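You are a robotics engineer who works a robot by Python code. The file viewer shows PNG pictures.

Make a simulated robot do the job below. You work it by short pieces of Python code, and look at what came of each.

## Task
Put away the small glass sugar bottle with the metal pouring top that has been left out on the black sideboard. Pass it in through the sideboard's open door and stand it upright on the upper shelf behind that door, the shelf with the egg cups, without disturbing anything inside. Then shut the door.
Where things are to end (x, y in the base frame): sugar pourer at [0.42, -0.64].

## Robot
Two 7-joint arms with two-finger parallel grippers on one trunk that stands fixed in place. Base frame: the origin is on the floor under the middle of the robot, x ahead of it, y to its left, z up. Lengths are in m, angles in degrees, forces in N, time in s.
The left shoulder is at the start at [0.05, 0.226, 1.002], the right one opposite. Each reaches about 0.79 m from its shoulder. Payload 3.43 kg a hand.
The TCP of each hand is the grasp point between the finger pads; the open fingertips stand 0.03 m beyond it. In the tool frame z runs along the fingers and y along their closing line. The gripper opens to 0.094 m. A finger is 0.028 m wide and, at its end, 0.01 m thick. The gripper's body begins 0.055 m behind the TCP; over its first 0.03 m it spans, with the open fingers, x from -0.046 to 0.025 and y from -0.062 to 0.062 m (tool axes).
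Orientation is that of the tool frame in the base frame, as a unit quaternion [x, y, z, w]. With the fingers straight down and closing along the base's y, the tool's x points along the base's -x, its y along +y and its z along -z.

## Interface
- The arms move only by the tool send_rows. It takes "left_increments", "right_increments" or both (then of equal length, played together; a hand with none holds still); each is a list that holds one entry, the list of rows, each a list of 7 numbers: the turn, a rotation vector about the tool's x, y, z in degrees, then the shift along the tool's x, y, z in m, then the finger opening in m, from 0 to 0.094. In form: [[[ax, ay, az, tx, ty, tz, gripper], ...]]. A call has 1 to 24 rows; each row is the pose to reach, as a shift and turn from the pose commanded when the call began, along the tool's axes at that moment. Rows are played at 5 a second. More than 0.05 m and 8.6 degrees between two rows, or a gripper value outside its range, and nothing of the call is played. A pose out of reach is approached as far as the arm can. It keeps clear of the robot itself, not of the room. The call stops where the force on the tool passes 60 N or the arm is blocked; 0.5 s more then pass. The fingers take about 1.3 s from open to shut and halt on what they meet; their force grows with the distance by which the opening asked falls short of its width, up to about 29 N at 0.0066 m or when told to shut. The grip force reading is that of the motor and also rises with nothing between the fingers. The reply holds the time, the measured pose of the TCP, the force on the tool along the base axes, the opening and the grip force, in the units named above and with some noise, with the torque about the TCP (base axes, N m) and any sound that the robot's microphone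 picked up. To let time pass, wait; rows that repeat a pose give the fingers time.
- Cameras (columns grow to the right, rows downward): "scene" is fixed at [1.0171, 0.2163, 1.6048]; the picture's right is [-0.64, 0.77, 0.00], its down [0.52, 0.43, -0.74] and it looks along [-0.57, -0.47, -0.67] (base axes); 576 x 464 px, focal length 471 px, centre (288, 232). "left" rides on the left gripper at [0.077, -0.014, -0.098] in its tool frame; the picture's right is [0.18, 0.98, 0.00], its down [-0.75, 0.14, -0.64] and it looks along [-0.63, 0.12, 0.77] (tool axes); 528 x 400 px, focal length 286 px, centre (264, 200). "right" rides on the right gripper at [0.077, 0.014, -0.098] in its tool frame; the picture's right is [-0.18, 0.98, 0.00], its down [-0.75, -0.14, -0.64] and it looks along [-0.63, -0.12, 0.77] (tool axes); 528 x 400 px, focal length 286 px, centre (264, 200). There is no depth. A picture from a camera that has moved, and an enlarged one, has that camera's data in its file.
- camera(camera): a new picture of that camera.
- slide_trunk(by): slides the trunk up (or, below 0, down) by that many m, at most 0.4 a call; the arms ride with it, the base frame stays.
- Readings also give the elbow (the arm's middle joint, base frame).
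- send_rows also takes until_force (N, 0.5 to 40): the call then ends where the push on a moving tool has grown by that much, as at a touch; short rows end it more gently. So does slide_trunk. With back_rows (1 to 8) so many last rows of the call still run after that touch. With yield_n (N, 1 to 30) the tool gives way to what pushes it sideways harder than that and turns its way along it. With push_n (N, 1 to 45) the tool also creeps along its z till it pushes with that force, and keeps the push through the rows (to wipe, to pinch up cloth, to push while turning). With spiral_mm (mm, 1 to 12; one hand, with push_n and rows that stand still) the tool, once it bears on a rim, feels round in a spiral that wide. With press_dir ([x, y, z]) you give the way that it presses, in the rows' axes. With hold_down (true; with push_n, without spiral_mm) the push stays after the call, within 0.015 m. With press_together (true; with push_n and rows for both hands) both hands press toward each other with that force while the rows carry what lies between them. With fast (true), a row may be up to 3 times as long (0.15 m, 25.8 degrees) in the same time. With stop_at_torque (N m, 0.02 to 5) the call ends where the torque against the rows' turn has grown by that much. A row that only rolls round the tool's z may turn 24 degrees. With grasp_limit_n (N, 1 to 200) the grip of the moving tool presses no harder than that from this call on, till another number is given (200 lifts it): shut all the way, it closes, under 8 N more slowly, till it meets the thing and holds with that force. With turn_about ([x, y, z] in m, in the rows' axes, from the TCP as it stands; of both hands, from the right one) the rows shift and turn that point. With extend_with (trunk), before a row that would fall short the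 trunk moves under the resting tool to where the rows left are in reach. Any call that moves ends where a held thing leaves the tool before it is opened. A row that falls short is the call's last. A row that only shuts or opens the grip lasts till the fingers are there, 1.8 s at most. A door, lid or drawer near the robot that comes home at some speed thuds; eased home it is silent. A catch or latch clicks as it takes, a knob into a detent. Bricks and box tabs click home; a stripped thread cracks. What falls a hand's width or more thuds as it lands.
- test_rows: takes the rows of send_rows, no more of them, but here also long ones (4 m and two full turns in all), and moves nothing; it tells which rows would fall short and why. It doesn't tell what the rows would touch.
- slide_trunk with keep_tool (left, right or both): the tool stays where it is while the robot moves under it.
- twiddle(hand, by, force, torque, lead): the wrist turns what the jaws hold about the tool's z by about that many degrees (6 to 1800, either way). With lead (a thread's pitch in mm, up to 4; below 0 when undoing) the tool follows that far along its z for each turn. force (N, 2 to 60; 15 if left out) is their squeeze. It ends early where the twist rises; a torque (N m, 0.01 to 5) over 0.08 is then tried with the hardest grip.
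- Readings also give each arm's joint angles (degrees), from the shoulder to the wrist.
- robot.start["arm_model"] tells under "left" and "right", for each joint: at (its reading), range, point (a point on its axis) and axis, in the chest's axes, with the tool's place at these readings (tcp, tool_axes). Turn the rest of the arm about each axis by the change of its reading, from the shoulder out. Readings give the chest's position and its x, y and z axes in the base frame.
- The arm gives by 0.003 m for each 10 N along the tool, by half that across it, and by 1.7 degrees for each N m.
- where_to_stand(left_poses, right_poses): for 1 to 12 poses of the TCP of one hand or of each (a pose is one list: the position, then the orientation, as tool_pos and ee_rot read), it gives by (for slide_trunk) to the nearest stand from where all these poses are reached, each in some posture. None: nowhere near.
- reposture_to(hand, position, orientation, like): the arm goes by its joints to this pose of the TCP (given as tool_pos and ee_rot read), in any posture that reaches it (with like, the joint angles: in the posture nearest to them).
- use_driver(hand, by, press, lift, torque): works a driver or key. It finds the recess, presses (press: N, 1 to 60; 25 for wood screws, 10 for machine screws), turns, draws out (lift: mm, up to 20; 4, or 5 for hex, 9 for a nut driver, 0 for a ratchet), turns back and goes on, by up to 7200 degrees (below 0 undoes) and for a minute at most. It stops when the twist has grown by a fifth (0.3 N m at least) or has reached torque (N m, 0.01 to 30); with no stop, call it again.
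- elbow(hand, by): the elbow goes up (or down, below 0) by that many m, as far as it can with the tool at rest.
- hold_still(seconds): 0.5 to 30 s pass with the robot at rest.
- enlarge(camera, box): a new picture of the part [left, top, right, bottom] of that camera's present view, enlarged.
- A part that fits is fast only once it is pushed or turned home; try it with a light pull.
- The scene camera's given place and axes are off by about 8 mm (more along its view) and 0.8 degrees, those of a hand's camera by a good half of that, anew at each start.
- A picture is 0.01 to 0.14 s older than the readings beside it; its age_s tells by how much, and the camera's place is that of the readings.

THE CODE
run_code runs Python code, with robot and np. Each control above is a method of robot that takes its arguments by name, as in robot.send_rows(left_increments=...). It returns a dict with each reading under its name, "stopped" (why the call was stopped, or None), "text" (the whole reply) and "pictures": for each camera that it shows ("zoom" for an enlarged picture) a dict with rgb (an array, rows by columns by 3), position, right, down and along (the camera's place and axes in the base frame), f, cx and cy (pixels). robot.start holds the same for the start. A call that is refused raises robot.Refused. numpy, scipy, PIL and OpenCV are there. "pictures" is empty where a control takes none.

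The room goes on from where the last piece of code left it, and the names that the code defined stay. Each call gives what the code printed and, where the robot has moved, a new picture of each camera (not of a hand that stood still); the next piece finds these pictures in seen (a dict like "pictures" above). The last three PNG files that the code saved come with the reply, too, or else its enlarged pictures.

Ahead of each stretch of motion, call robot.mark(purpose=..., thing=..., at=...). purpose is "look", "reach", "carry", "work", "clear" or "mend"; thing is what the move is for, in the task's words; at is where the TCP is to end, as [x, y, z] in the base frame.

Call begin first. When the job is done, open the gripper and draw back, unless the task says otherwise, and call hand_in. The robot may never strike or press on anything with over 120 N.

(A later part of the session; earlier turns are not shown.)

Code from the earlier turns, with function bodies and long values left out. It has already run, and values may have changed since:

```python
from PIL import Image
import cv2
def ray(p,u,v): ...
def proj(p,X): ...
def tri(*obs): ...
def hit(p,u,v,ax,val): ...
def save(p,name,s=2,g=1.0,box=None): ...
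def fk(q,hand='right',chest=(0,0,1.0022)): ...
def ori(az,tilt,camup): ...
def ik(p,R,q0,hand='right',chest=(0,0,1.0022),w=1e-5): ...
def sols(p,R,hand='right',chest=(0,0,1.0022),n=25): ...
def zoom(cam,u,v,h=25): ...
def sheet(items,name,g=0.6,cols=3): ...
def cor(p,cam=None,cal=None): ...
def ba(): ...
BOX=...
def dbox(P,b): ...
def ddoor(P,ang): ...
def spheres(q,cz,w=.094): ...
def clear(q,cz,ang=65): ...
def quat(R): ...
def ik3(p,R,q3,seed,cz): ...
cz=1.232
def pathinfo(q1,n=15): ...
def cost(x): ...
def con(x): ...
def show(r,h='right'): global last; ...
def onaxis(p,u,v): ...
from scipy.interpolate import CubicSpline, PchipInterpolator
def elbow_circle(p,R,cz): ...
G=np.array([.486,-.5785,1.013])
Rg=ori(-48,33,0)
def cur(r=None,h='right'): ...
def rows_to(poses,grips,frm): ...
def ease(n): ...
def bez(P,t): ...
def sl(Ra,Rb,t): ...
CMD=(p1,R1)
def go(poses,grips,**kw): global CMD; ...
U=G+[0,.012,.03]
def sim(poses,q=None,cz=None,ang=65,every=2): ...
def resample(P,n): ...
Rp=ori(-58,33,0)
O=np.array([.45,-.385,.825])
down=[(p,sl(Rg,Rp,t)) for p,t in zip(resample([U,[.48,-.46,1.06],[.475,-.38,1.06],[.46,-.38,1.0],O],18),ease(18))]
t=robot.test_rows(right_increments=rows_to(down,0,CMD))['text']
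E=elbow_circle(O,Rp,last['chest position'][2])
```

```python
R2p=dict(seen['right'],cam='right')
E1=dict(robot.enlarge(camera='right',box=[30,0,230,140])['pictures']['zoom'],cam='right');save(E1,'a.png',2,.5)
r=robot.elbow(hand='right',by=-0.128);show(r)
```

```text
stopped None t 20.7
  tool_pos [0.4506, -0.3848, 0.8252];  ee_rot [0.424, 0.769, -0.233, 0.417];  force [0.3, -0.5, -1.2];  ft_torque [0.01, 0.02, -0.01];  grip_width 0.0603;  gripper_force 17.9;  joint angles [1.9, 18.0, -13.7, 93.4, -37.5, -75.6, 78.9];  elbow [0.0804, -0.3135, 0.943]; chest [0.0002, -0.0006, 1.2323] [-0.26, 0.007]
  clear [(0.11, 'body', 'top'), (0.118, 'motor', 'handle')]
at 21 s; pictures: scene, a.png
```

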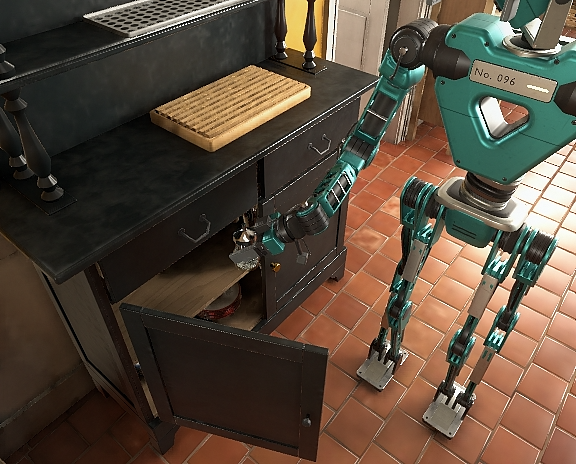

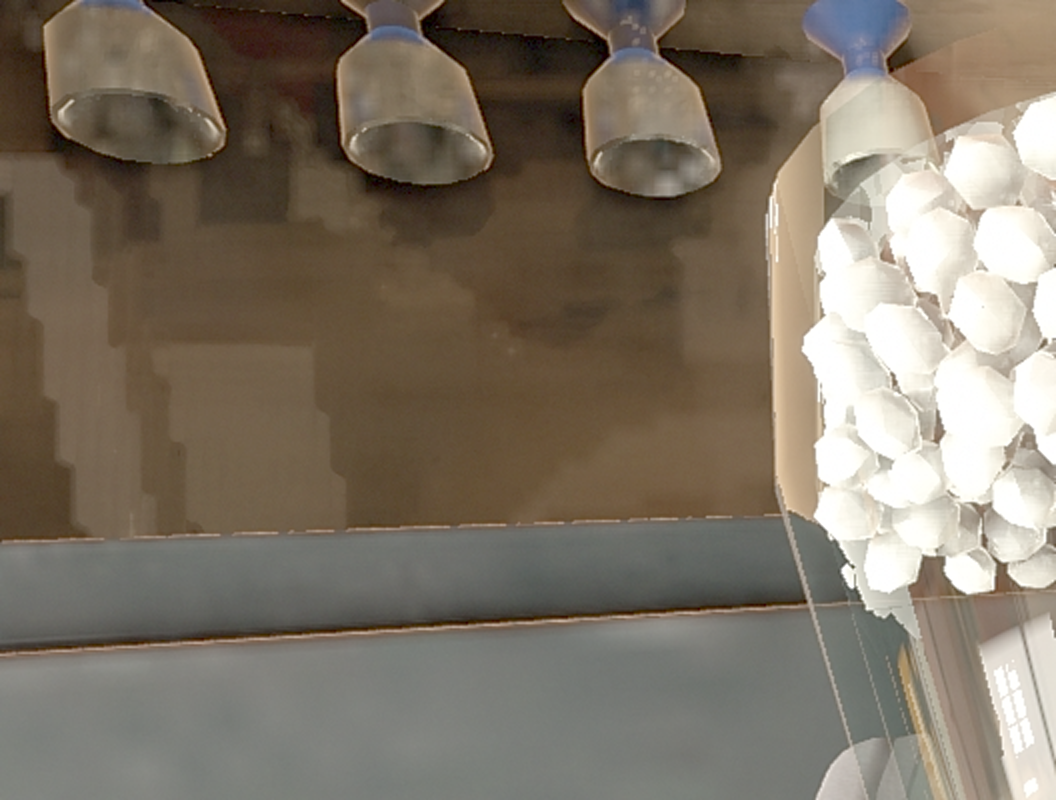

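```python
print('rail low edge',hit(cor(E1),200,264,1,-.545),'cups',[hit(cor(E1),u/2,v/2,2,.53) for u,v in((140,125),(420,152),(655,168),(880,175))])
q=np.array(last['right_joint angles'])
cl=[clear(q,c)[0] for c in np.linspace(1.23,.98,6)];print(cl)
if min(cl)[0]>.05:
    r=robot.slide_trunk(by=-0.245);show(r)
    CMD=(CMD[0]+[0,0,-.245],CMD[1])
```

```text
rail low edge [ 0.3919 -0.545   0.741 ] cups [array([ 0.3422, -0.8604,  0.53  ]), array([ 0.421 , -0.8667,  0.53  ]), array([ 0.4975, -0.8679,  0.53  ]), array([ 0.5791, -0.8628,  0.53  ])]
[(0.111, 'body', 'top'), (0.11, 'motor', 'handle'), (0.112, 'motor', 'handle'), (0.117, 'elbow', 'handle2'), (0.122, 'body', 'door'), (0.122, 'body', 'door')]
stopped None t 24.3
  tool_pos [0.4507, -0.3851, 0.5805];  ee_rot [0.424, 0.77, -0.232, 0.417];  force [-0.7, -0.1, -1.6];  ft_torque [0.04, -0.02, 0.01];  grip_width 0.0603;  gripper_force 17.3;  joint angles [1.7, 17.5, -13.0, 93.7, -37.8, -75.4, 78.3];  elbow [0.0766, -0.3131, 0.6995]; chest [0.001, -0.0004, 0.9868] [-0.015, 0.252]
  clear [(0.122, 'body', 'door'), (0.148, 'elbow', 'cdoor')]
at 24 s; pictures: scene, right, left
```

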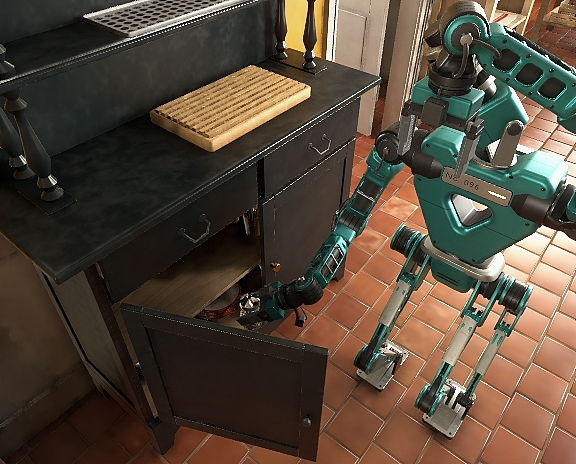

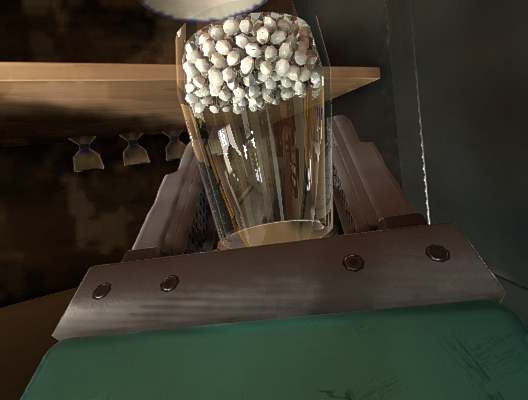

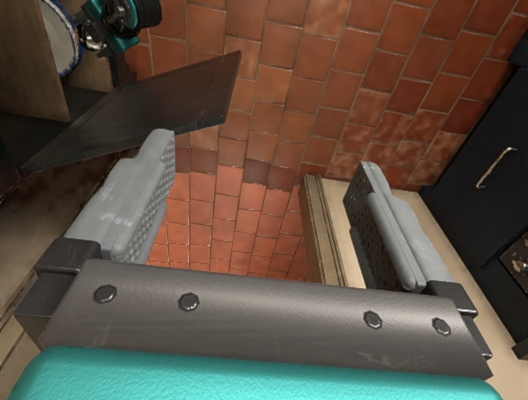

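```python
R3p=dict(seen['right'],cam='right')
print('shelf top edge',[hit(cor(R3p),u,v,1,-.571) for u,v in((10,81),(170,81),(380,79))],'low',hit(cor(R3p),100,63,1,-.571))
print('cups',tri((cor(E1),210,76),(cor(R3p),89,170)),tri((cor(E1),327,84),(cor(R3p),137,164)),[hit(cor(R3p),83,138,1,-.865)])
print('target px',proj(cor(R3p),[.42,-.64,.468]))
save(R3p['rgb'][::-1,::-1].copy(),'a.png',2,.55)
T=np.array([.42,-.64,.533]);Rt=ori(-62,33,0);a0=CMD[0]
ins=[(p,sl(CMD[1],Rt,t)) for p,t in zip(resample([a0,[.43,-.50,.572],[.42,-.625,.565],T+[0,0,.014]],14),ease(14))]
sim(ins+[(T-[0,0,.008],Rt)])
print(robot.test_rows(right_increments=rows_to(ins+[(T-[0,0,.008],Rt)],0,CMD))['text'])
```

```text
shelf top edge [array([ 0.325 , -0.571 ,  0.4717]), array([ 0.4511, -0.571 ,  0.4731]), array([ 0.7434, -0.571 ,  0.4736])] low [ 0.3925 -0.571   0.4567]
cups (array([ 0.3821, -0.8044,  0.5461]), [0.0382, 0.0382]) (array([ 0.4528, -0.8163,  0.5441]), [0.0368, 0.0368]) [array([ 0.3422, -0.865 ,  0.4735])]
target px [133.4754  96.6727]
1 [ 0.448 -0.398  0.579] [  1.  19. -12.  94. -37. -74.  79.] 0.0 [ 0.075 -0.319  0.698] (0.13, 'body', 'door') tcp 0.175
3 [ 0.442 -0.433  0.577] [ -0.  22.  -9.  93. -34. -71.  78.] 0.0 [ 0.069 -0.337  0.704] (0.124, 'elbow', 'cdoor') tcp 0.14
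5 [ 0.435 -0.485  0.573] [ -2.  27.  -5.  90. -29. -66.  78.] 0.0 [ 0.062 -0.36   0.714] (0.1, 'elbow', 'handle2') tcp 0.09
7 [ 0.428 -0.542  0.568] [ -2.  31.  -1.  84. -24. -60.  78.] 0.0 [ 0.061 -0.382  0.726] (0.075, 'elbow', 'handle2') tcp 0.041
9 [ 0.423 -0.594  0.562] [ -1.  35.   1.  77. -21. -53.  78.] 0.0 [ 0.066 -0.399  0.737] (0.04, 'wrist', 'drawers') tcp 0.027
11 [ 0.42  -0.629  0.553] [  1.  37.   2.  69. -20. -47.  78.] 0.0 [ 0.076 -0.408  0.744] (0.019, 'fore', 'cdoor') tcp 0.018
13 [ 0.42  -0.64   0.547] [  3.  37.   2.  65. -20. -45.  79.] 0.0 [ 0.081 -0.409  0.746] (0.012, 'fore', 'cdoor') tcp 0.012
14 [ 0.42  -0.64   0.525] [  5.  35.   1.  60. -24. -41.  82.] 0.0001 [ 0.091 -0.401  0.741] (0.015, 'fore', 'cdoor') tcp 0.0
every row is in reach
at 24 s; pictures: scene, a.png
```

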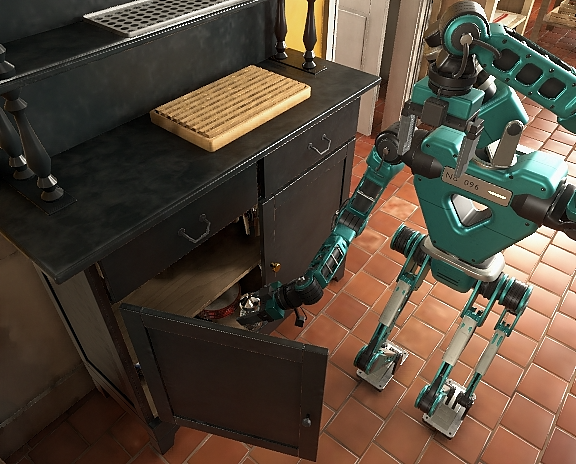

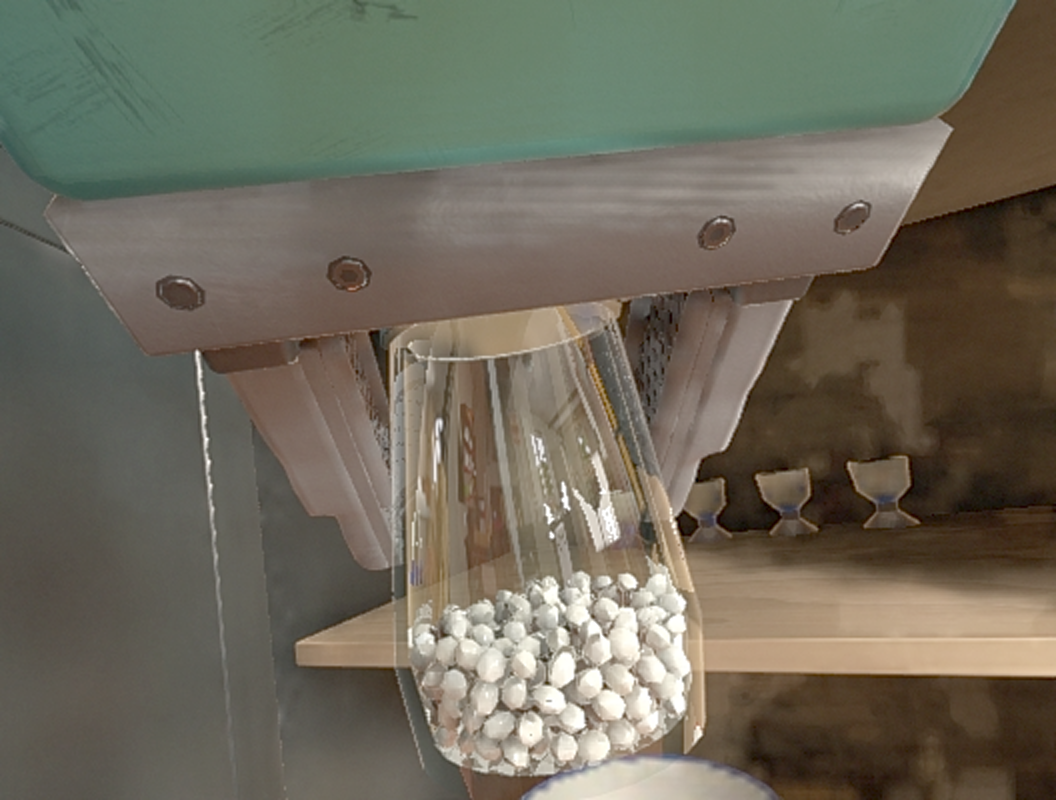

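```python
BOX['shelf']=([-.25,-.9,.455],[.75,-.569,.4725]);T=np.array([.42,-.64,.5375])
for az in(-75,-85,-92):
    Rt=ori(az,33,0);print(az)
    ins=[(p,sl(CMD[1],Rt,t/.85)) for p,t in zip(resample([a0,[.435,-.50,.574],[.42,-.625,.568],T+[0,0,.012]],14),ease(14))]
    sim(ins+[(T-[0,0,.008],Rt)])
    print(robot.test_rows(right_increments=rows_to(ins+[(T-[0,0,.008],Rt)],0,CMD))['text'])
```

```text
-75
1 [ 0.448 -0.398  0.579] [  2.  18. -12.  93. -37. -75.  79.] 0.0 [ 0.077 -0.317  0.698] (0.129, 'body', 'door') tcp 0.176
3 [ 0.444 -0.434  0.577] [  1.  21.  -9.  91. -35. -73.  79.] 0.0 [ 0.077 -0.33   0.702] (0.131, 'elbow', 'cdoor') tcp 0.141
5 [ 0.437 -0.485  0.574] [  2.  24.  -4.  87. -32. -71.  80.] 0.0 [ 0.079 -0.346  0.709] (0.107, 'motor', 'drawers') tcp 0.092
7 [ 0.43  -0.543  0.57 ] [  4.  27.  -0.  81. -29. -67.  81.] 0.0 [ 0.086 -0.363  0.718] (0.08, 'motor', 'drawers') tcp 0.042
9 [ 0.424 -0.594  0.564] [  6.  30.   2.  72. -28. -63.  82.] 0.0 [ 0.1   -0.377  0.727] (0.048, 'wrist', 'drawers') tcp 0.027
11 [ 0.421 -0.629  0.556] [  9.  32.   3.  64. -26. -58.  83.] 0.0 [ 0.109 -0.387  0.736] (0.032, 'wrist', 'drawers') tcp 0.019
13 [ 0.42 -0.64  0.55] [ 10.  32.   3.  61. -27. -55.  84.] 0.0 [ 0.114 -0.389  0.738] (0.032, 'wrist', 'drawers') tcp 0.012
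14 [ 0.42 -0.64  0.53] [ 12.  31.   2.  55. -29. -52.  87.] 0.0001 [ 0.123 -0.384  0.737] (0.038, 'fore', 'cdoor') tcp 0.0
every row is in reach
-85
1 [ 0.448 -0.398  0.579] [  2.  18. -12.  93. -37. -75.  79.] 0.0 [ 0.079 -0.316  0.697] (0.128, 'body', 'door') tcp 0.176
3 [ 0.444 -0.434  0.577] [  2.  20.  -8.  90. -36. -75.  80.] 0.0 [ 0.082 -0.325  0.701] (0.135, 'motor', 'drawers') tcp 0.141
5 [ 0.437 -0.485  0.574] [  4.  22.  -4.  85. -34. -74.  82.] 0.0 [ 0.09  -0.337  0.707] (0.108, 'motor', 'drawers') tcp 0.092
7 [ 0.43  -0.543  0.57 ] [  8.  24.   0.  77. -32. -72.  84.] 0.0 [ 0.106 -0.351  0.715] (0.082, 'motor', 'drawers') tcp 0.042
9 [ 0.424 -0.594  0.564] [ 12.  27.   3.  66. -32. -70.  86.] 0.0 [ 0.127 -0.363  0.727] (0.051, 'wrist', 'drawers') tcp 0.027
11 [ 0.421 -0.629  0.556] [ 15.  29.   3.  58. -31. -65.  88.] 0.0 [ 0.139 -0.374  0.736] (0.034, 'wrist', 'drawers') tcp 0.019
13 [ 0.42 -0.64  0.55] [ 17.  30.   3.  54. -32. -62.  89.] 0.0 [ 0.145 -0.377  0.74 ] (0.034, 'wrist', 'drawers') tcp 0.012
14 [ 0.42 -0.64  0.53] [ 19.  29.   2.  48. -34. -58.  92.] 0.0001 [ 0.154 -0.373  0.742] (0.05, 'cam', 'shelf') tcp 0.0
every row is in reach
-92
1 [ 0.448 -0.398  0.579] [  2.  18. -12.  93. -38. -75.  79.] 0.0 [ 0.08  -0.315  0.697] (0.128, 'body', 'door') tcp 0.176
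3 [ 0.444 -0.434  0.577] [  3.  19.  -8.  90. -37. -76.  81.] 0.0 [ 0.086 -0.322  0.7  ] (0.136, 'motor', 'drawers') tcp 0.141
5 [ 0.437 -0.485  0.574] [  6.  21.  -4.  83. -35. -76.  83.] 0.0 [ 0.099 -0.332  0.706] (0.108, 'motor', 'drawers') tcp 0.092
7 [ 0.43  -0.543  0.57 ] [ 10.  23.   0.  74. -35. -76.  86.] 0.0 [ 0.12  -0.344  0.715] (0.083, 'motor', 'drawers') tcp 0.042
9 [ 0.424 -0.594  0.564] [ 17.  25.   3.  61. -35. -74.  90.] 0.0 [ 0.149 -0.356  0.73 ] (0.052, 'wrist', 'drawers') tcp 0.027
11 [ 0.421 -0.629  0.556] [ 20.  28.   3.  52. -34. -68.  91.] 0.0 [ 0.163 -0.367  0.742] (0.034, 'wrist', 'drawers') tcp 0.019
13 [ 0.42 -0.64  0.55] [ 22.  28.   3.  47. -35. -66.  93.] 0.0 [ 0.169 -0.37   0.747] (0.035, 'wrist', 'drawers') tcp 0.012
14 [ 0.42 -0.64  0.53] [ 25.  27.   2.  40. -37. -62.  97.] 0.0001 [ 0.181 -0.366  0.751] (0.049, 'cam', 'shelf') tcp 0.0
every row is in reach
at 24 s; pictures: scene
```

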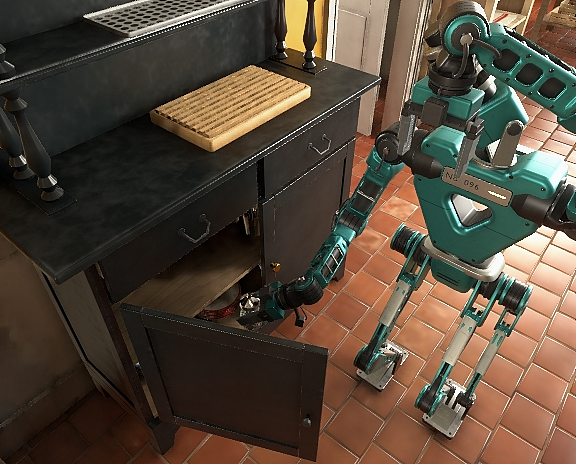

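```python
Rt=ori(-85,33,0)
M=np.array([.428,-.545,.570]);Rm=ori(-80,33,0)
seg=[(a0+(M-a0)*t,sl(CMD[1],Rm,t)) for t in ease(9)]
r=go(seg,0.0)
seg2=[(bez([M,[.421,-.63,.567],T+[0,0,.011]],t),sl(Rm,Rt,t)) for t in ease(7)]
sim(seg2)
```

```text
stopped None t 26.4
  tool_pos [0.4266, -0.5453, 0.5697];  ee_rot [0.565, 0.673, -0.307, 0.365];  force [0.3, 1.5, -2.2];  ft_torque [-0.01, 0.0, -0.01];  grip_width 0.0603;  gripper_force 17.0;  joint angles [8.4, 23.3, 1.0, 75.7, -34.0, -73.8, 84.6];  elbow [0.1101, -0.347, 0.7171]; chest [0.001, -0.0005, 0.9864] [-0.015, 0.252]
  clear [(0.083, 'motor', 'drawers'), (0.111, 'fore', 'cdoor')]
  err [-0.0014 -0.0003 -0.0003] [ 0.0087  0.0465 -0.0526]
   ["right joints allow a turn about the tool's z of: [110.0, -300.0]"]
1 [ 0.426 -0.574  0.568] [ 10.  26.   3.  72. -32. -71.  84.] 0.0 [ 0.116 -0.358  0.72 ] (0.064, 'wrist', 'drawers') tcp 0.031
3 [ 0.422 -0.621  0.561] [ 13.  29.   4.  62. -31. -65.  86.] 0.0 [ 0.13  -0.372  0.732] (0.035, 'wrist', 'drawers') tcp 0.023
5 [ 0.42  -0.639  0.55 ] [ 16.  29.   4.  55. -32. -62.  88.] 0.0 [ 0.143 -0.375  0.738] (0.034, 'wrist', 'drawers') tcp 0.013
6 [ 0.42  -0.64   0.548] [ 17.  29.   4.  54. -32. -62.  88.] 0.0 [ 0.145 -0.375  0.739] (0.035, 'wrist', 'drawers') tcp 0.011
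at 26 s; pictures: scene, right
```

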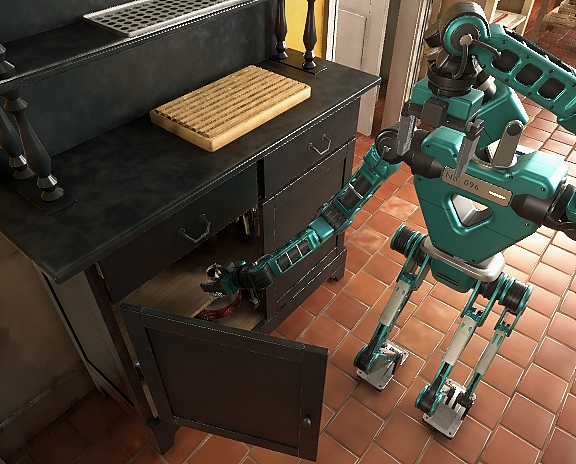

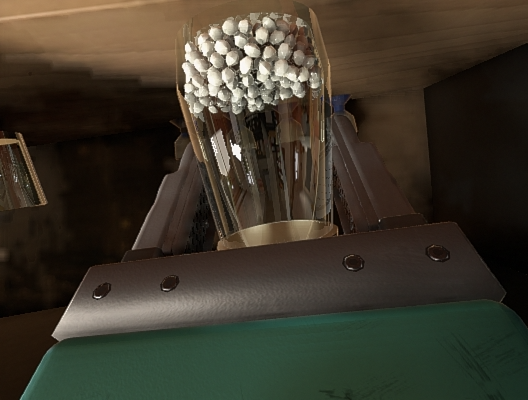

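```python
r=go(seg2,0.0)
if not r['stopped']:
    a1=CMD[0]
    r=go([(a1-[0,0,.002*k],Rt) for k in range(1,11)],0.0,until_force=3)
```

```text
stopped None t 28.0
  tool_pos [0.419, -0.641, 0.5482];  ee_rot [0.591, 0.649, -0.323, 0.354];  force [-0.6, 0.4, -2.6];  ft_torque [0.01, 0.03, -0.01];  grip_width 0.0603;  gripper_force 17.1;  joint angles [16.7, 28.8, 4.5, 53.6, -33.0, -61.1, 88.0];  elbow [0.1446, -0.3725, 0.7381]; chest [0.001, -0.0005, 0.9864] [-0.015, 0.252]
  clear [(0.037, 'wrist', 'drawers'), (0.057, 'fore', 'cdoor')]
  err [-0.001  -0.001  -0.0003] [-0.2672  0.0234  0.3303]
   ["right joints allow a turn about the tool's z of: [100.0, -290.0]"]
stopped stopped in row 7 (right hand): the force on the tool changed by as much as was asked; the commanded pose now lies on the row's line, as far along as the tool got t 29.9
  tool_pos [0.4204, -0.6396, 0.5392];  ee_rot [0.591, 0.649, -0.323, 0.353];  force [-0.6, 0.8, -0.5];  ft_torque [-0.01, 0.01, -0.03];  grip_width 0.0603;  gripper_force 17.4;  joint angles [17.7, 28.5, 3.9, 50.8, -34.1, -59.6, 89.5];  elbow [0.1502, -0.3713, 0.7382]; chest [0.0009, -0.0003, 0.9863] [-0.014, 0.252]
  clear [(0.045, 'wrist', 'drawers'), (0.056, 'cam', 'shelf')]
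  err [0.0004 0.0004 0.0107] [-0.1993  0.0976  0.2935]
   ["right joints allow a turn about the tool's z of: [90.0, -290.0]", "stopped in row 7 (right hand): the force on the tool changed by as much as was asked; the commanded pose now lies on the row's line, as far along as the tool got"]
at 30 s; pictures: scene, right
```

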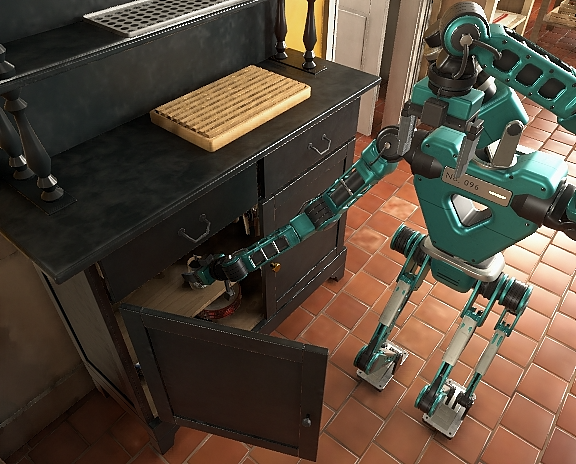

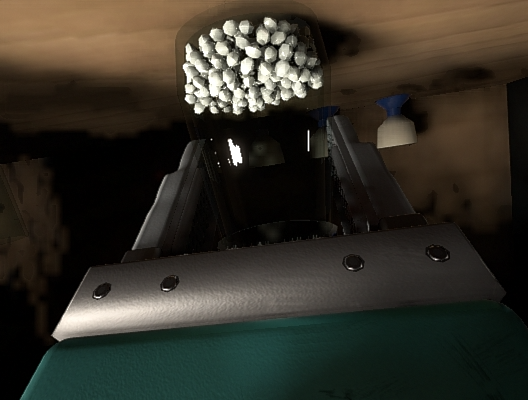

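```python
D5=sheet([('scene',203,275,24),('right',250,75,75)],'a.png',cols=2,g=.5)
fs=[]
for i in range(8):
    c=robot.camera(camera='right')
    if 'right_force' in c: fs.append(c['right_force'])
print(fs, c['text'])
```

```text
[] taken
at 30 s; pictures: a.png
```

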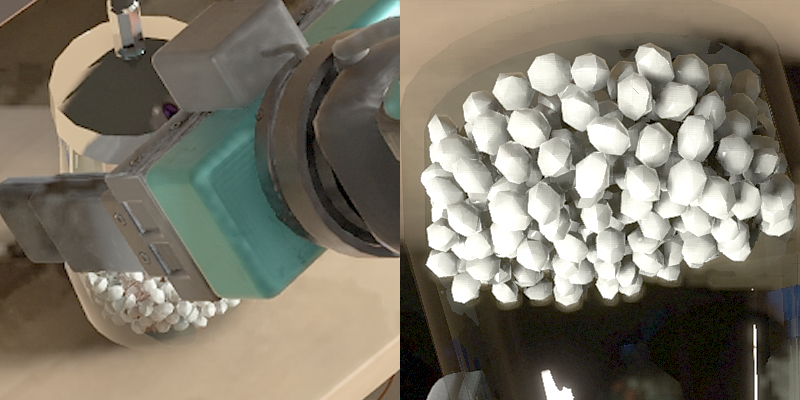

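```python
CMD=(np.array([.42,-.64,.539]),Rt)
hd=np.array([np.cos(np.radians(-85)),np.sin(np.radians(-85)),0])
W=CMD[0]-.14*hd+[0,0,.015]
robot.mark(purpose='clear',thing='sugar pourer',at=W.tolist())
r=go([CMD],.094)
if r['right_grip_width']>.088:
    a2=CMD[0]
    r=go([(a2+(W-a2)*t,Rt) for t in ease(8)],.094)
D6=sheet([('scene',198,275,24),('right',250,150,90)],'a.png',cols=2,g=.5)
```

```text
stopped None t 30.8
  tool_pos [0.4204, -0.6396, 0.5393];  ee_rot [0.591, 0.649, -0.323, 0.353];  force [-0.4, 0.1, -0.7];  ft_torque [-0.06, -0.01, -0.01];  grip_width 0.0941;  gripper_force 0.0;  joint angles [17.7, 28.5, 3.9, 50.7, -34.1, -59.6, 89.5];  elbow [0.1502, -0.3713, 0.7382]; chest [0.0009, -0.0003, 0.9864] [-0.014, 0.252]
  clear [(0.045, 'wrist', 'drawers'), (0.056, 'cam', 'shelf')]
  err [0.0004 0.0004 0.0003] [-0.1993  0.0976  0.2935]
   ["right joints allow a turn about the tool's z of: [90.0, -290.0]"]
stopped None t 32.9
  tool_pos [0.4083, -0.4996, 0.554];  ee_rot [0.593, 0.648, -0.323, 0.352];  force [-0.2, 0.0, -0.1];  ft_torque [0.01, 0.01, 0.01];  grip_width 0.0941;  gripper_force 0.1;  joint angles [6.6, 16.7, 1.1, 78.2, -40.8, -79.7, 88.6];  elbow [0.1038, -0.313, 0.7002]; chest [0.0009, -0.0003, 0.9864] [-0.014, 0.252]
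  clear [(0.112, 'body', 'cdoor'), (0.12, 'motor', 'drawers')]
  err [0.0005 0.0009 0.    ] [-0.0875  0.0577  0.0399]
   ["right joints allow a turn about the tool's z of: [100.0, -310.0]"]
at 33 s; pictures: scene, right, a.png
```

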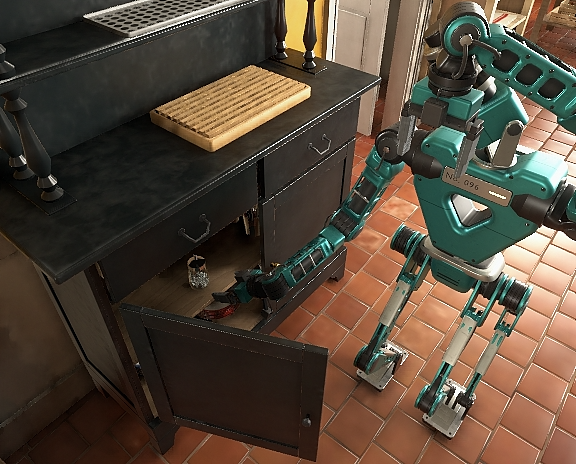

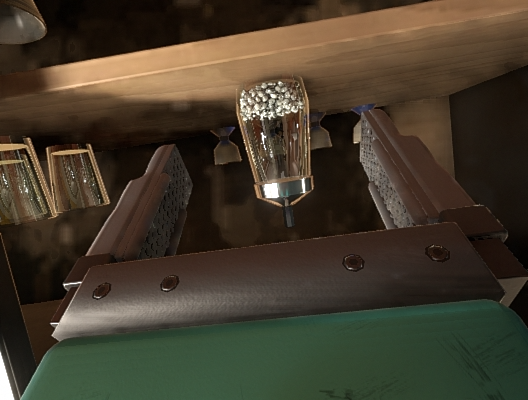

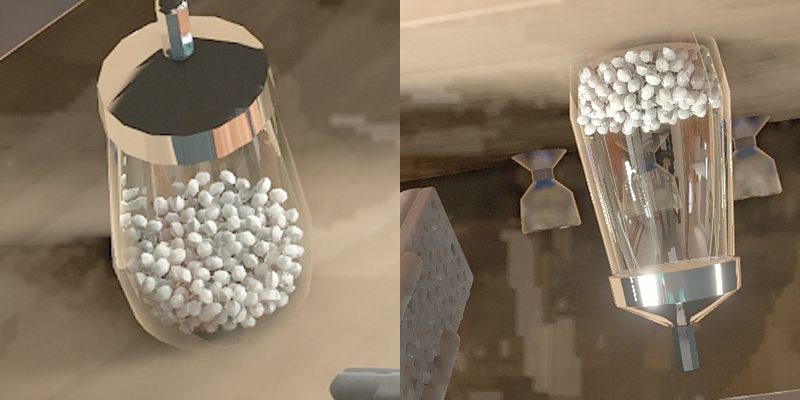

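```python
print('tip',tri((cor(D6[0]),170,2),(cor(D6[1]),689,371)))
HG=np.array([.735,-.527,0])
def dun(ang):
    a=np.radians(ang);return np.array([-np.cos(a),np.sin(a),0]),np.array([np.sin(a),np.cos(a),0])
CORN=np.array([[x,y,.03] for x in(-.01,.01) for y in(-.01,.01)])
def push_pose(ang,gap=0,rad=.39,z=.718):
    u,n=dun(ang);f=np.clip(ang/65,0,1);R=ori(-88+8*f,42+20*f,0)
    p=HG+rad*u+[0,0,z]-.03*R[:,2]
    m=((p+CORN@R.T-HG)@n).min();return p+(gap-m)*n,R
Pd,Rd=push_pose(65,.025);print(Pd)
a3=CMD[0]
way=np.array([a3,[.415,-.44,.60],[.44,-.35,.73],[.49,-.25,.805],[.555,-.175,.822],Pd+[0,0,.055],Pd])
s=np.r_[0,np.cumsum(np.linalg.norm(np.diff(way,axis=0),axis=1))];cs=PchipInterpolator(s,way)
tt=np.arange(1,23)/22;ee=1-(1-(.5-.5*np.cos(np.pi*tt)))**1.15
over=[(cs(e*s[-1]),sl(Rt,Rd,(e-.08)/.65)) for e in ee]
gr=[float(max(0,.094*(1-(i+1)/9))) for i in range(22)]
for (p,R),g in zip(over,gr):
    C_=np.array([[x,y*(g/2+.015),z] for x in(-.014,.014) for y in(-1,1) for z in(.03,0,-.04)])@R.T+p
    print(p.round(3),round(ddoor(C_,65).min(),3),round(min(dbox(C_,b).min() for b in BOX.values()),3),end=' | ')
print()
q=sim(over)
angs=np.linspace(65,0,14);pushp=[push_pose(x) for x in angs]
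sim(pushp,q,ang=angs)
print(robot.test_rows(right_increments=rows_to(over,gr,CMD))['text'])
print(robot.test_rows(right_increments=rows_to(over[3::2]+pushp,0,CMD))['text'])
```

```text
tip (array([ 0.4199, -0.6415,  0.6075]), [0.0005, 0.0005])
[ 0.6012 -0.1441  0.7445]
[ 0.408 -0.498  0.556] 0.198 0.074 | [ 0.409 -0.489  0.561] 0.199 0.084 | [ 0.41  -0.475  0.571] 0.197 0.101 | [ 0.412 -0.457  0.585] 0.192 0.124 | [ 0.416 -0.437  0.604] 0.186 0.146 | [ 0.42  -0.417  0.629] 0.179 0.137 | [ 0.425 -0.397  0.662] 0.171 0.127 | [ 0.431 -0.376  0.697] 0.162 0.126 | [ 0.44  -0.351  0.729] 0.15 0.14 | [ 0.452 -0.321  0.758] 0.132 0.149 | [ 0.468 -0.287  0.785] 0.11 0.173 | [ 0.487 -0.254  0.803] 0.083 0.203 | [ 0.51  -0.223  0.813] 0.057 0.235 | [ 0.535 -0.193  0.82 ] 0.044 0.264 | [ 0.561 -0.171  0.822] 0.045 0.287 | [ 0.59  -0.151  0.812] 0.037 0.31 | [ 0.601 -0.144  0.798] 0.033 0.319 | [ 0.601 -0.144  0.782] 0.026 0.321 | [ 0.601 -0.144  0.765] 0.019 0.324 | [ 0.601 -0.144  0.753] 0.019 0.327 | [ 0.601 -0.144  0.746] 0.019 0.328 | [ 0.601 -0.144  0.744] 0.019 0.329 | 
1 [ 0.409 -0.489  0.561] [  7.  16.   1.  80. -41. -82.  88.] 0.0 [ 0.103 -0.309  0.698] (0.119, 'body', 'cdoor') tcp 0.084
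3 [ 0.412 -0.457  0.585] [  7.  13.  -1.  86. -43. -88.  85.] 0.0 [ 0.104 -0.296  0.695] (0.119, 'motor', 'drawers') tcp 0.122
5 [ 0.42  -0.417  0.629] [  9.  11.  -2.  96. -41. -97.  77.] 0.0 [ 0.115 -0.281  0.694] (0.11, 'wrist', 'door') tcp 0.131
7 [ 0.431 -0.376  0.697] [  16.    8.   -4.  104.  -40. -110.   67.] 0.0 [ 0.151 -0.265  0.702] (0.103, 'body', 'door') tcp 0.137
9 [ 0.452 -0.321  0.758] [  26.   -7.    1.  105.  -52. -115.   54.] 0.0001 [ 0.203 -0.191  0.725] (0.083, 'cam', 'door') tcp 0.166
11 [ 0.487 -0.254  0.803] [  39.  -22.    7.   96.  -63. -115.   50.] 0.0 [ 0.244 -0.116  0.779] (0.087, 'cam', 'door') tcp 0.232
13 [ 0.535 -0.193  0.82 ] [  50.  -23.    7.   79.  -56. -115.   61.] 0.0144 [ 0.277 -0.109  0.82 ] (0.097, 'cam', 'door') tcp 0.293
15 [ 0.59  -0.151  0.812] [  61.  -23.    7.   55.  -50. -112.   76.] 0.0001 [ 0.305 -0.109  0.868] (0.102, 'body', 'door') tcp 0.339
17 [ 0.601 -0.144  0.782] [  62.  -23.    8.   48.  -48. -107.   81.] 0.0 [ 0.307 -0.111  0.87 ] (0.072, 'body', 'door') tcp 0.347
19 [ 0.601 -0.144  0.753] [  59.  -22.    8.   46.  -48. -104.   82.] 0.0 [ 0.303 -0.112  0.86 ] (0.044, 'body', 'door') tcp 0.348
21 [ 0.601 -0.144  0.744] [  59.  -22.    9.   46.  -48. -103.   83.] 0.0 [ 0.302 -0.113  0.857] (0.035, 'body', 'door') tcp 0.349
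1 [ 0.548 -0.168  0.744] [  45.  -23.    3.   70.  -52. -110.   73.] 0.0001 [ 0.261 -0.108  0.801] (0.034, 'body', 'door') tcp 0.319
3 [ 0.492 -0.204  0.743] [  33.  -21.   -1.   90.  -56. -114.   66.] 0.0 [ 0.221 -0.116  0.759] (0.03, 'body', 'door') tcp 0.284
5 [ 0.442 -0.249  0.742] [  24.  -18.   -2.  104.  -59. -115.   59.] 0.0 [ 0.186 -0.133  0.73 ] (0.03, 'body', 'door') tcp 0.239
7 [ 0.401 -0.303  0.741] [  17.  -12.    0.  115.  -58. -114.   53.] 0.0 [ 0.158 -0.16   0.709] (0.041, 'body', 'door') tcp 0.193
9 [ 0.371 -0.363  0.74 ] [  13.   -7.    6.  121.  -54. -111.   49.] 0.0 [ 0.136 -0.192  0.696] (0.056, 'body', 'door') tcp 0.15
11 [ 0.351 -0.429  0.739] [  10.   -1.   15.  123.  -48. -107.   46.] 0.0 [ 0.123 -0.226  0.691] (0.061, 'body', 'door') tcp 0.094
13 [ 0.344 -0.498  0.738] [  10.    5.   24.  119.  -42. -101.   45.] 0.0 [ 0.121 -0.261  0.692] (0.033, 'motor', 'drawers') tcp 0.025
right hand would fall short: row 12, 13, 14, 15, 16, 17, 18, 19, 20, 21, 22 (row 12: the arm would meet the robot's body; short by 0.009 m and 1.0 degrees; another posture of the arm reaches the last pose; with extend_with the robot looks for a place from which the rows are in reach)
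every row is in reach
at 33 s; pictures: scene
```

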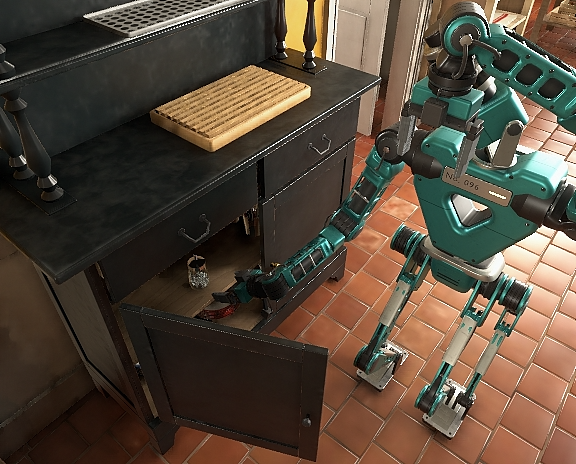

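```python
AZ=PchipInterpolator([0,20,42,65],[-82,-70,-63,-72]);TI=PchipInterpolator([0,30,65],[36,40,48])
def push_pose(ang,gap=0,z=.72):
    u,n=dun(ang);x=np.clip(ang,0,65);R=ori(float(AZ(x)),float(TI(x)),0);rad=.38-.03*x/65
    p=HG+rad*u+[0,0,z]-.03*R[:,2]
    m=((p+CORN@R.T-HG)@n).min();return p+(gap-m)*n,R
Pd,Rd=push_pose(65,.025);print(Pd)
way=np.array([a3,[.42,-.45,.595],[.46,-.38,.73],[.51,-.29,.80],[.57,-.21,.818],Pd+[-.003,-.003,.055],Pd])
s=np.r_[0,np.cumsum(np.linalg.norm(np.diff(way,axis=0),axis=1))];cs=PchipInterpolator(s,way)
azw=PchipInterpolator([0,.55,1],[-85,-68,-72]);tiw=PchipInterpolator([0,.5,1],[33,36,48])
over=[(cs(e*s[-1]),ori(float(azw(e)),float(tiw(e)),0)) for e in ee]
for (p,R),g in zip(over,gr):
    C_=np.array([[x,y*(g/2+.015),z] for x in(-.014,.014) for y in(-1,1) for z in(.03,0,-.04)])@R.T+p
    print(round(ddoor(C_,65).min(),3),round(min(dbox(C_,b).min() for b in BOX.values()),3),end=' | ')
print()
q=sim(over)
pushp=[push_pose(x) for x in angs]
sim(pushp,q,ang=angs,every=1)
BODY=np.array([[x,y,z] for x in(-.025,.025) for y in np.linspace(-.062,.062,13) for z in(-.055,-.08,-.11)])
print('body-door',[round(float(ddoor(BODY@R.T+p,x).min()),3) for (p,R),x in zip(pushp,angs)])
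print(robot.test_rows(right_increments=rows_to(over,gr,CMD))['text'])
print(robot.test_rows(right_increments=rows_to(over[3::2]+pushp,0,CMD))['text'])
```

```text
[ 0.6134 -0.1756  0.7423]
0.198 0.074 | 0.199 0.083 | 0.196 0.099 | 0.191 0.119 | 0.186 0.14 | 0.179 0.126 | 0.172 0.108 | 0.163 0.098 | 0.151 0.109 | 0.129 0.113 | 0.102 0.133 | 0.076 0.162 | 0.053 0.193 | 0.043 0.223 | 0.043 0.248 | 0.033 0.273 | 0.027 0.283 | 0.021 0.287 | 0.02 0.291 | 0.02 0.294 | 0.02 0.296 | 0.02 0.296 | 
1 [ 0.41  -0.489  0.561] [  6.  16.   0.  81. -41. -81.  87.] 0.0 [ 0.101 -0.31   0.698] (0.118, 'body', 'cdoor') tcp 0.083
3 [ 0.417 -0.46   0.584] [  5.  15.  -2.  88. -41. -84.  83.] 0.0 [ 0.096 -0.304  0.696] (0.116, 'motor', 'drawers') tcp 0.119
5 [ 0.429 -0.429  0.63 ] [  6.  14.  -4.  97. -41. -90.  76.] 0.0 [ 0.1   -0.3    0.695] (0.115, 'motor', 'drawers') tcp 0.12
7 [ 0.448 -0.399  0.699] [ 11.  14.  -6. 106. -39. -98.  65.] 0.0 [ 0.127 -0.297  0.7  ] (0.109, 'motor', 'handle') tcp 0.116
9 [ 0.475 -0.353  0.759] [  21.   10.  -11.  107.  -41. -107.   58.] 0.0 [ 0.177 -0.276  0.714] (0.081, 'body', 'door') tcp 0.134
11 [ 0.51 -0.29  0.8 ] [  33.    3.  -16.  100.  -45. -113.   56.] 0.0 [ 0.232 -0.235  0.742] (0.06, 'cam', 'door') tcp 0.196
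13 [ 0.553 -0.228  0.816] [  43.   -6.  -18.   84.  -46. -114.   61.] 0.0 [ 0.271 -0.189  0.781] (0.055, 'cam', 'door') tcp 0.258
15 [ 0.601 -0.185  0.807] [  54.  -12.  -15.   62.  -44. -109.   71.] 0.0001 [ 0.299 -0.155  0.826] (0.065, 'cam', 'door') tcp 0.307
17 [ 0.612 -0.177  0.778] [  55.  -14.  -13.   54.  -42. -105.   77.] 0.0 [ 0.302 -0.149  0.834] (0.054, 'body', 'door') tcp 0.318
19 [ 0.613 -0.176  0.75 ] [  54.  -14.  -12.   50.  -41. -102.   80.] 0.0 [ 0.3   -0.148  0.831] (0.028, 'body', 'door') tcp 0.32
21 [ 0.613 -0.176  0.742] [  54.  -14.  -12.   49.  -41. -101.   81.] 0.0 [ 0.3   -0.148  0.83 ] (0.02, 'body', 'door') tcp 0.321
0 [ 0.591 -0.186  0.742] [  48.  -13.  -13.   61.  -42. -105.   77.] 0.0001 [ 0.283 -0.155  0.803] (0.021, 'cam', 'door') tcp 0.306
1 [ 0.561 -0.197  0.742] [  40.  -10.  -16.   75.  -43. -108.   71.] 0.0001 [ 0.256 -0.168  0.77 ] (0.024, 'cam', 'door') tcp 0.291
2 [ 0.532 -0.211  0.741] [  33.   -7.  -18.   87.  -43. -109.   66.] 0.0001 [ 0.231 -0.184  0.746] (0.023, 'body', 'door') tcp 0.277
3 [ 0.505 -0.227  0.741] [  28.   -4.  -19.   96.  -43. -110.   63.] 0.0 [ 0.208 -0.2    0.727] (0.019, 'body', 'door') tcp 0.261
4 [ 0.479 -0.245  0.74 ] [  23.   -0.  -19.  104.  -43. -111.   60.] 0.0 [ 0.185 -0.216  0.714] (0.014, 'body', 'door') tcp 0.243
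5 [ 0.456 -0.266  0.74 ] [  18.    3.  -19.  111.  -43. -111.   58.] 0.0 [ 0.164 -0.233  0.704] (0.012, 'body', 'door') tcp 0.223
6 [ 0.434 -0.288  0.74 ] [  15.    5.  -17.  116.  -43. -112.   58.] 0.0 [ 0.145 -0.248  0.698] (0.011, 'body', 'door') tcp 0.202
7 [ 0.414 -0.313  0.739] [  11.    8.  -14.  120.  -42. -111.   57.] 0.0 [ 0.127 -0.263  0.694] (0.013, 'body', 'door') tcp 0.18
8 [ 0.397 -0.339  0.739] [   8.   10.  -11.  123.  -41. -111.   57.] 0.0 [ 0.11  -0.277  0.692] (0.022, 'body', 'door') tcp 0.16
9 [ 0.382 -0.368  0.739] [   5.   13.   -7.  125.  -39. -110.   57.] 0.0 [ 0.095 -0.29   0.692] (0.033, 'body', 'door') tcp 0.141
10 [ 0.37  -0.398  0.738] [   2.   15.   -2.  126.  -37. -108.   57.] 0.0 [ 0.083 -0.303  0.694] (0.045, 'body', 'door') tcp 0.125
11 [ 0.361 -0.429  0.738] [   1.   17.    3.  126.  -35. -107.   57.] 0.0 [ 0.075 -0.314  0.696] (0.055, 'body', 'door') tcp 0.094
12 [ 0.355 -0.462  0.738] [   0.   18.    8.  124.  -33. -105.   58.] 0.0 [ 0.072 -0.324  0.699] (0.061, 'body', 'door') tcp 0.061
13 [ 0.352 -0.496  0.738] [   1.   20.   13.  120.  -32. -103.   58.] 0.0 [ 0.074 -0.335  0.703] (0.04, 'motor', 'drawers') tcp 0.027
body-door [0.022, 0.021, 0.019, 0.017, 0.016, 0.014, 0.013, 0.015, 0.024, 0.035, 0.047, 0.057, 0.063, 0.07]
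every row is in reach
every row is in reach
at 33 s; pictures: scene
```

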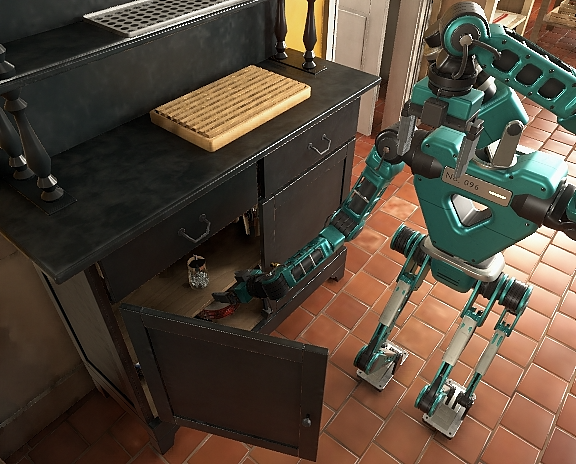

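```python
AZ=PchipInterpolator([0,20,42,65],[-82,-72,-66,-72]);TI=PchipInterpolator([0,30,65],[36,41,48])
_pp=push_pose
def push_pose(ang,gap=0):return _pp(ang,gap,z=.727)
Pd,Rd=push_pose(65,.022)
way=np.array([a3,[.42,-.45,.595],[.46,-.38,.73],[.51,-.29,.797],[.57,-.21,.812],Pd+[-.003,-.003,.045],Pd])
s=np.r_[0,np.cumsum(np.linalg.norm(np.diff(way,axis=0),axis=1))];cs=PchipInterpolator(s,way)
over=[(cs(e*s[-1]),ori(float(azw(e)),float(tiw(e)),0)) for e in ee]
pushp=[push_pose(x) for x in angs]
mn=min(ddoor(np.array([[x,y*(g/2+.015),z] for x in(-.014,.014) for y in(-1,1) for z in(.03,0,-.04)])@R.T+p,65).min() for (p,R),g in zip(over,gr));print(mn)
print('body-door',[round(float(ddoor(BODY@R.T+p,x).min()),3) for (p,R),x in zip(pushp,angs)])
t1=robot.test_rows(right_increments=rows_to(over,gr,CMD))['text'];t2=robot.test_rows(right_increments=rows_to(over[3::2]+pushp,0,CMD))['text'];print(t1,t2)
if 'every row' in t1 and 'every row' in t2 and mn>.014:
    robot.mark(purpose='reach',thing='sideboard door',at=Pd.tolist())
    r=go(over,gr)
    D7=sheet([('scene',275,325,45),('scene',315,352,25)],'a.png',cols=2,g=.5)
```

```text
0.016675002954049986
body-door [0.029, 0.028, 0.027, 0.025, 0.024, 0.023, 0.021, 0.024, 0.032, 0.041, 0.052, 0.062, 0.069, 0.074]
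every row is in reach every row is in reach
stopped None t 37.4
  tool_pos [0.6105, -0.176, 0.7495];  ee_rot [0.549, 0.755, -0.214, 0.288];  force [-0.7, -0.1, 1.1];  ft_torque [0.01, -0.02, 0.02];  grip_width 0.0004;  gripper_force 20.1;  joint angles [53.6, -17.3, -5.2, 50.6, -49.0, -100.3, 77.4];  elbow [0.2927, -0.1343, 0.8304]; chest [0.0008, 0.0012, 0.9875] [-0.014, 0.252]
  clear [(0.03, 'body', 'door'), (0.247, 'upper', 'top')]
  err [-0.0001  0.0008  0.0002] [-0.1677  0.3622 -0.1978]
   ["right joints allow a turn about the tool's z of: [60.0, -270.0]"]
at 37 s; pictures: scene, right, a.png
```

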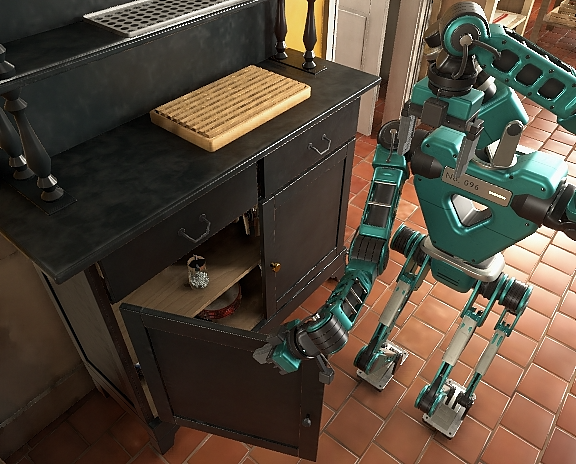

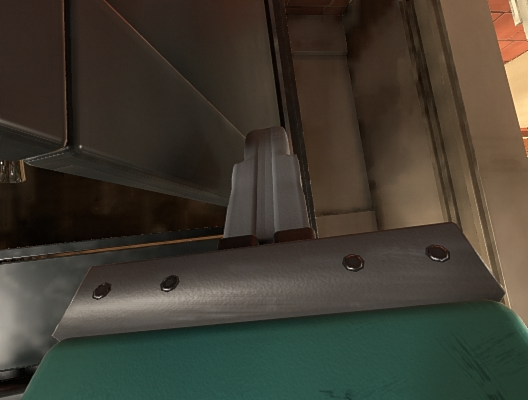

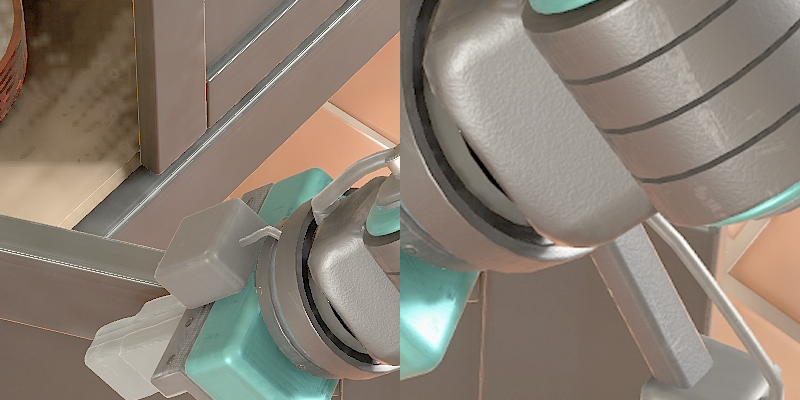

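```python
robot.mark(purpose='work',thing='sideboard door',at=push_pose(0)[0].tolist())
seg=[push_pose(68.6+(35-68.6)*t) for t in ease(16)]
t=robot.test_rows(right_increments=rows_to(seg,0,CMD))['text'];print(t)
if 'every row' in t: r=go(seg,0.0)
def doorpic(angs_,box):
    z=dict(robot.enlarge(camera='scene',box=box)['pictures']['zoom'],cam='scene');im=(255*(z['rgb']/255.)**.55).astype(np.uint8)
    im=cv2.resize(im,None,fx=2,fy=2,interpolation=cv2.INTER_CUBIC)
    for x in angs_:
        for h in(.744,.2):
            u,v=2*proj(cor(z),HG+.495*dun(x)[0]+[0,0,h]);cv2.circle(im,(int(u),int(v)),3,(255,0,0),-1);cv2.putText(im,str(x),(int(u)+4,int(v)),0,.5,(255,255,0))
    Image.fromarray(im).save('a.png');return z
z=doorpic([25,30,35,40],[200,220,380,420])
```

```text
every row is in reach
stopped None t 40.9
  tool_pos [0.4342, -0.2868, 0.7472];  ee_rot [0.503, 0.764, -0.222, 0.337];  force [0.5, 0.1, 0.0];  ft_torque [0.02, 0.03, -0.03];  grip_width 0.0004;  gripper_force 19.8;  joint angles [14.7, -4.9, -9.9, 115.4, -51.5, -107.4, 50.3];  elbow [0.1466, -0.199, 0.6991]; chest [0.0008, 0.0012, 0.9878] [-0.014, 0.252]
  clear [(0.091, 'body', 'door'), (0.201, 'motor', 'handle')]
  err [-0.0009  0.0011  0.0002] [0.4254 0.1943 0.1723]
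   ["right joints allow a turn about the tool's z of: [0.0, -230.0]"]
at 41 s; pictures: scene, right, a.png
```

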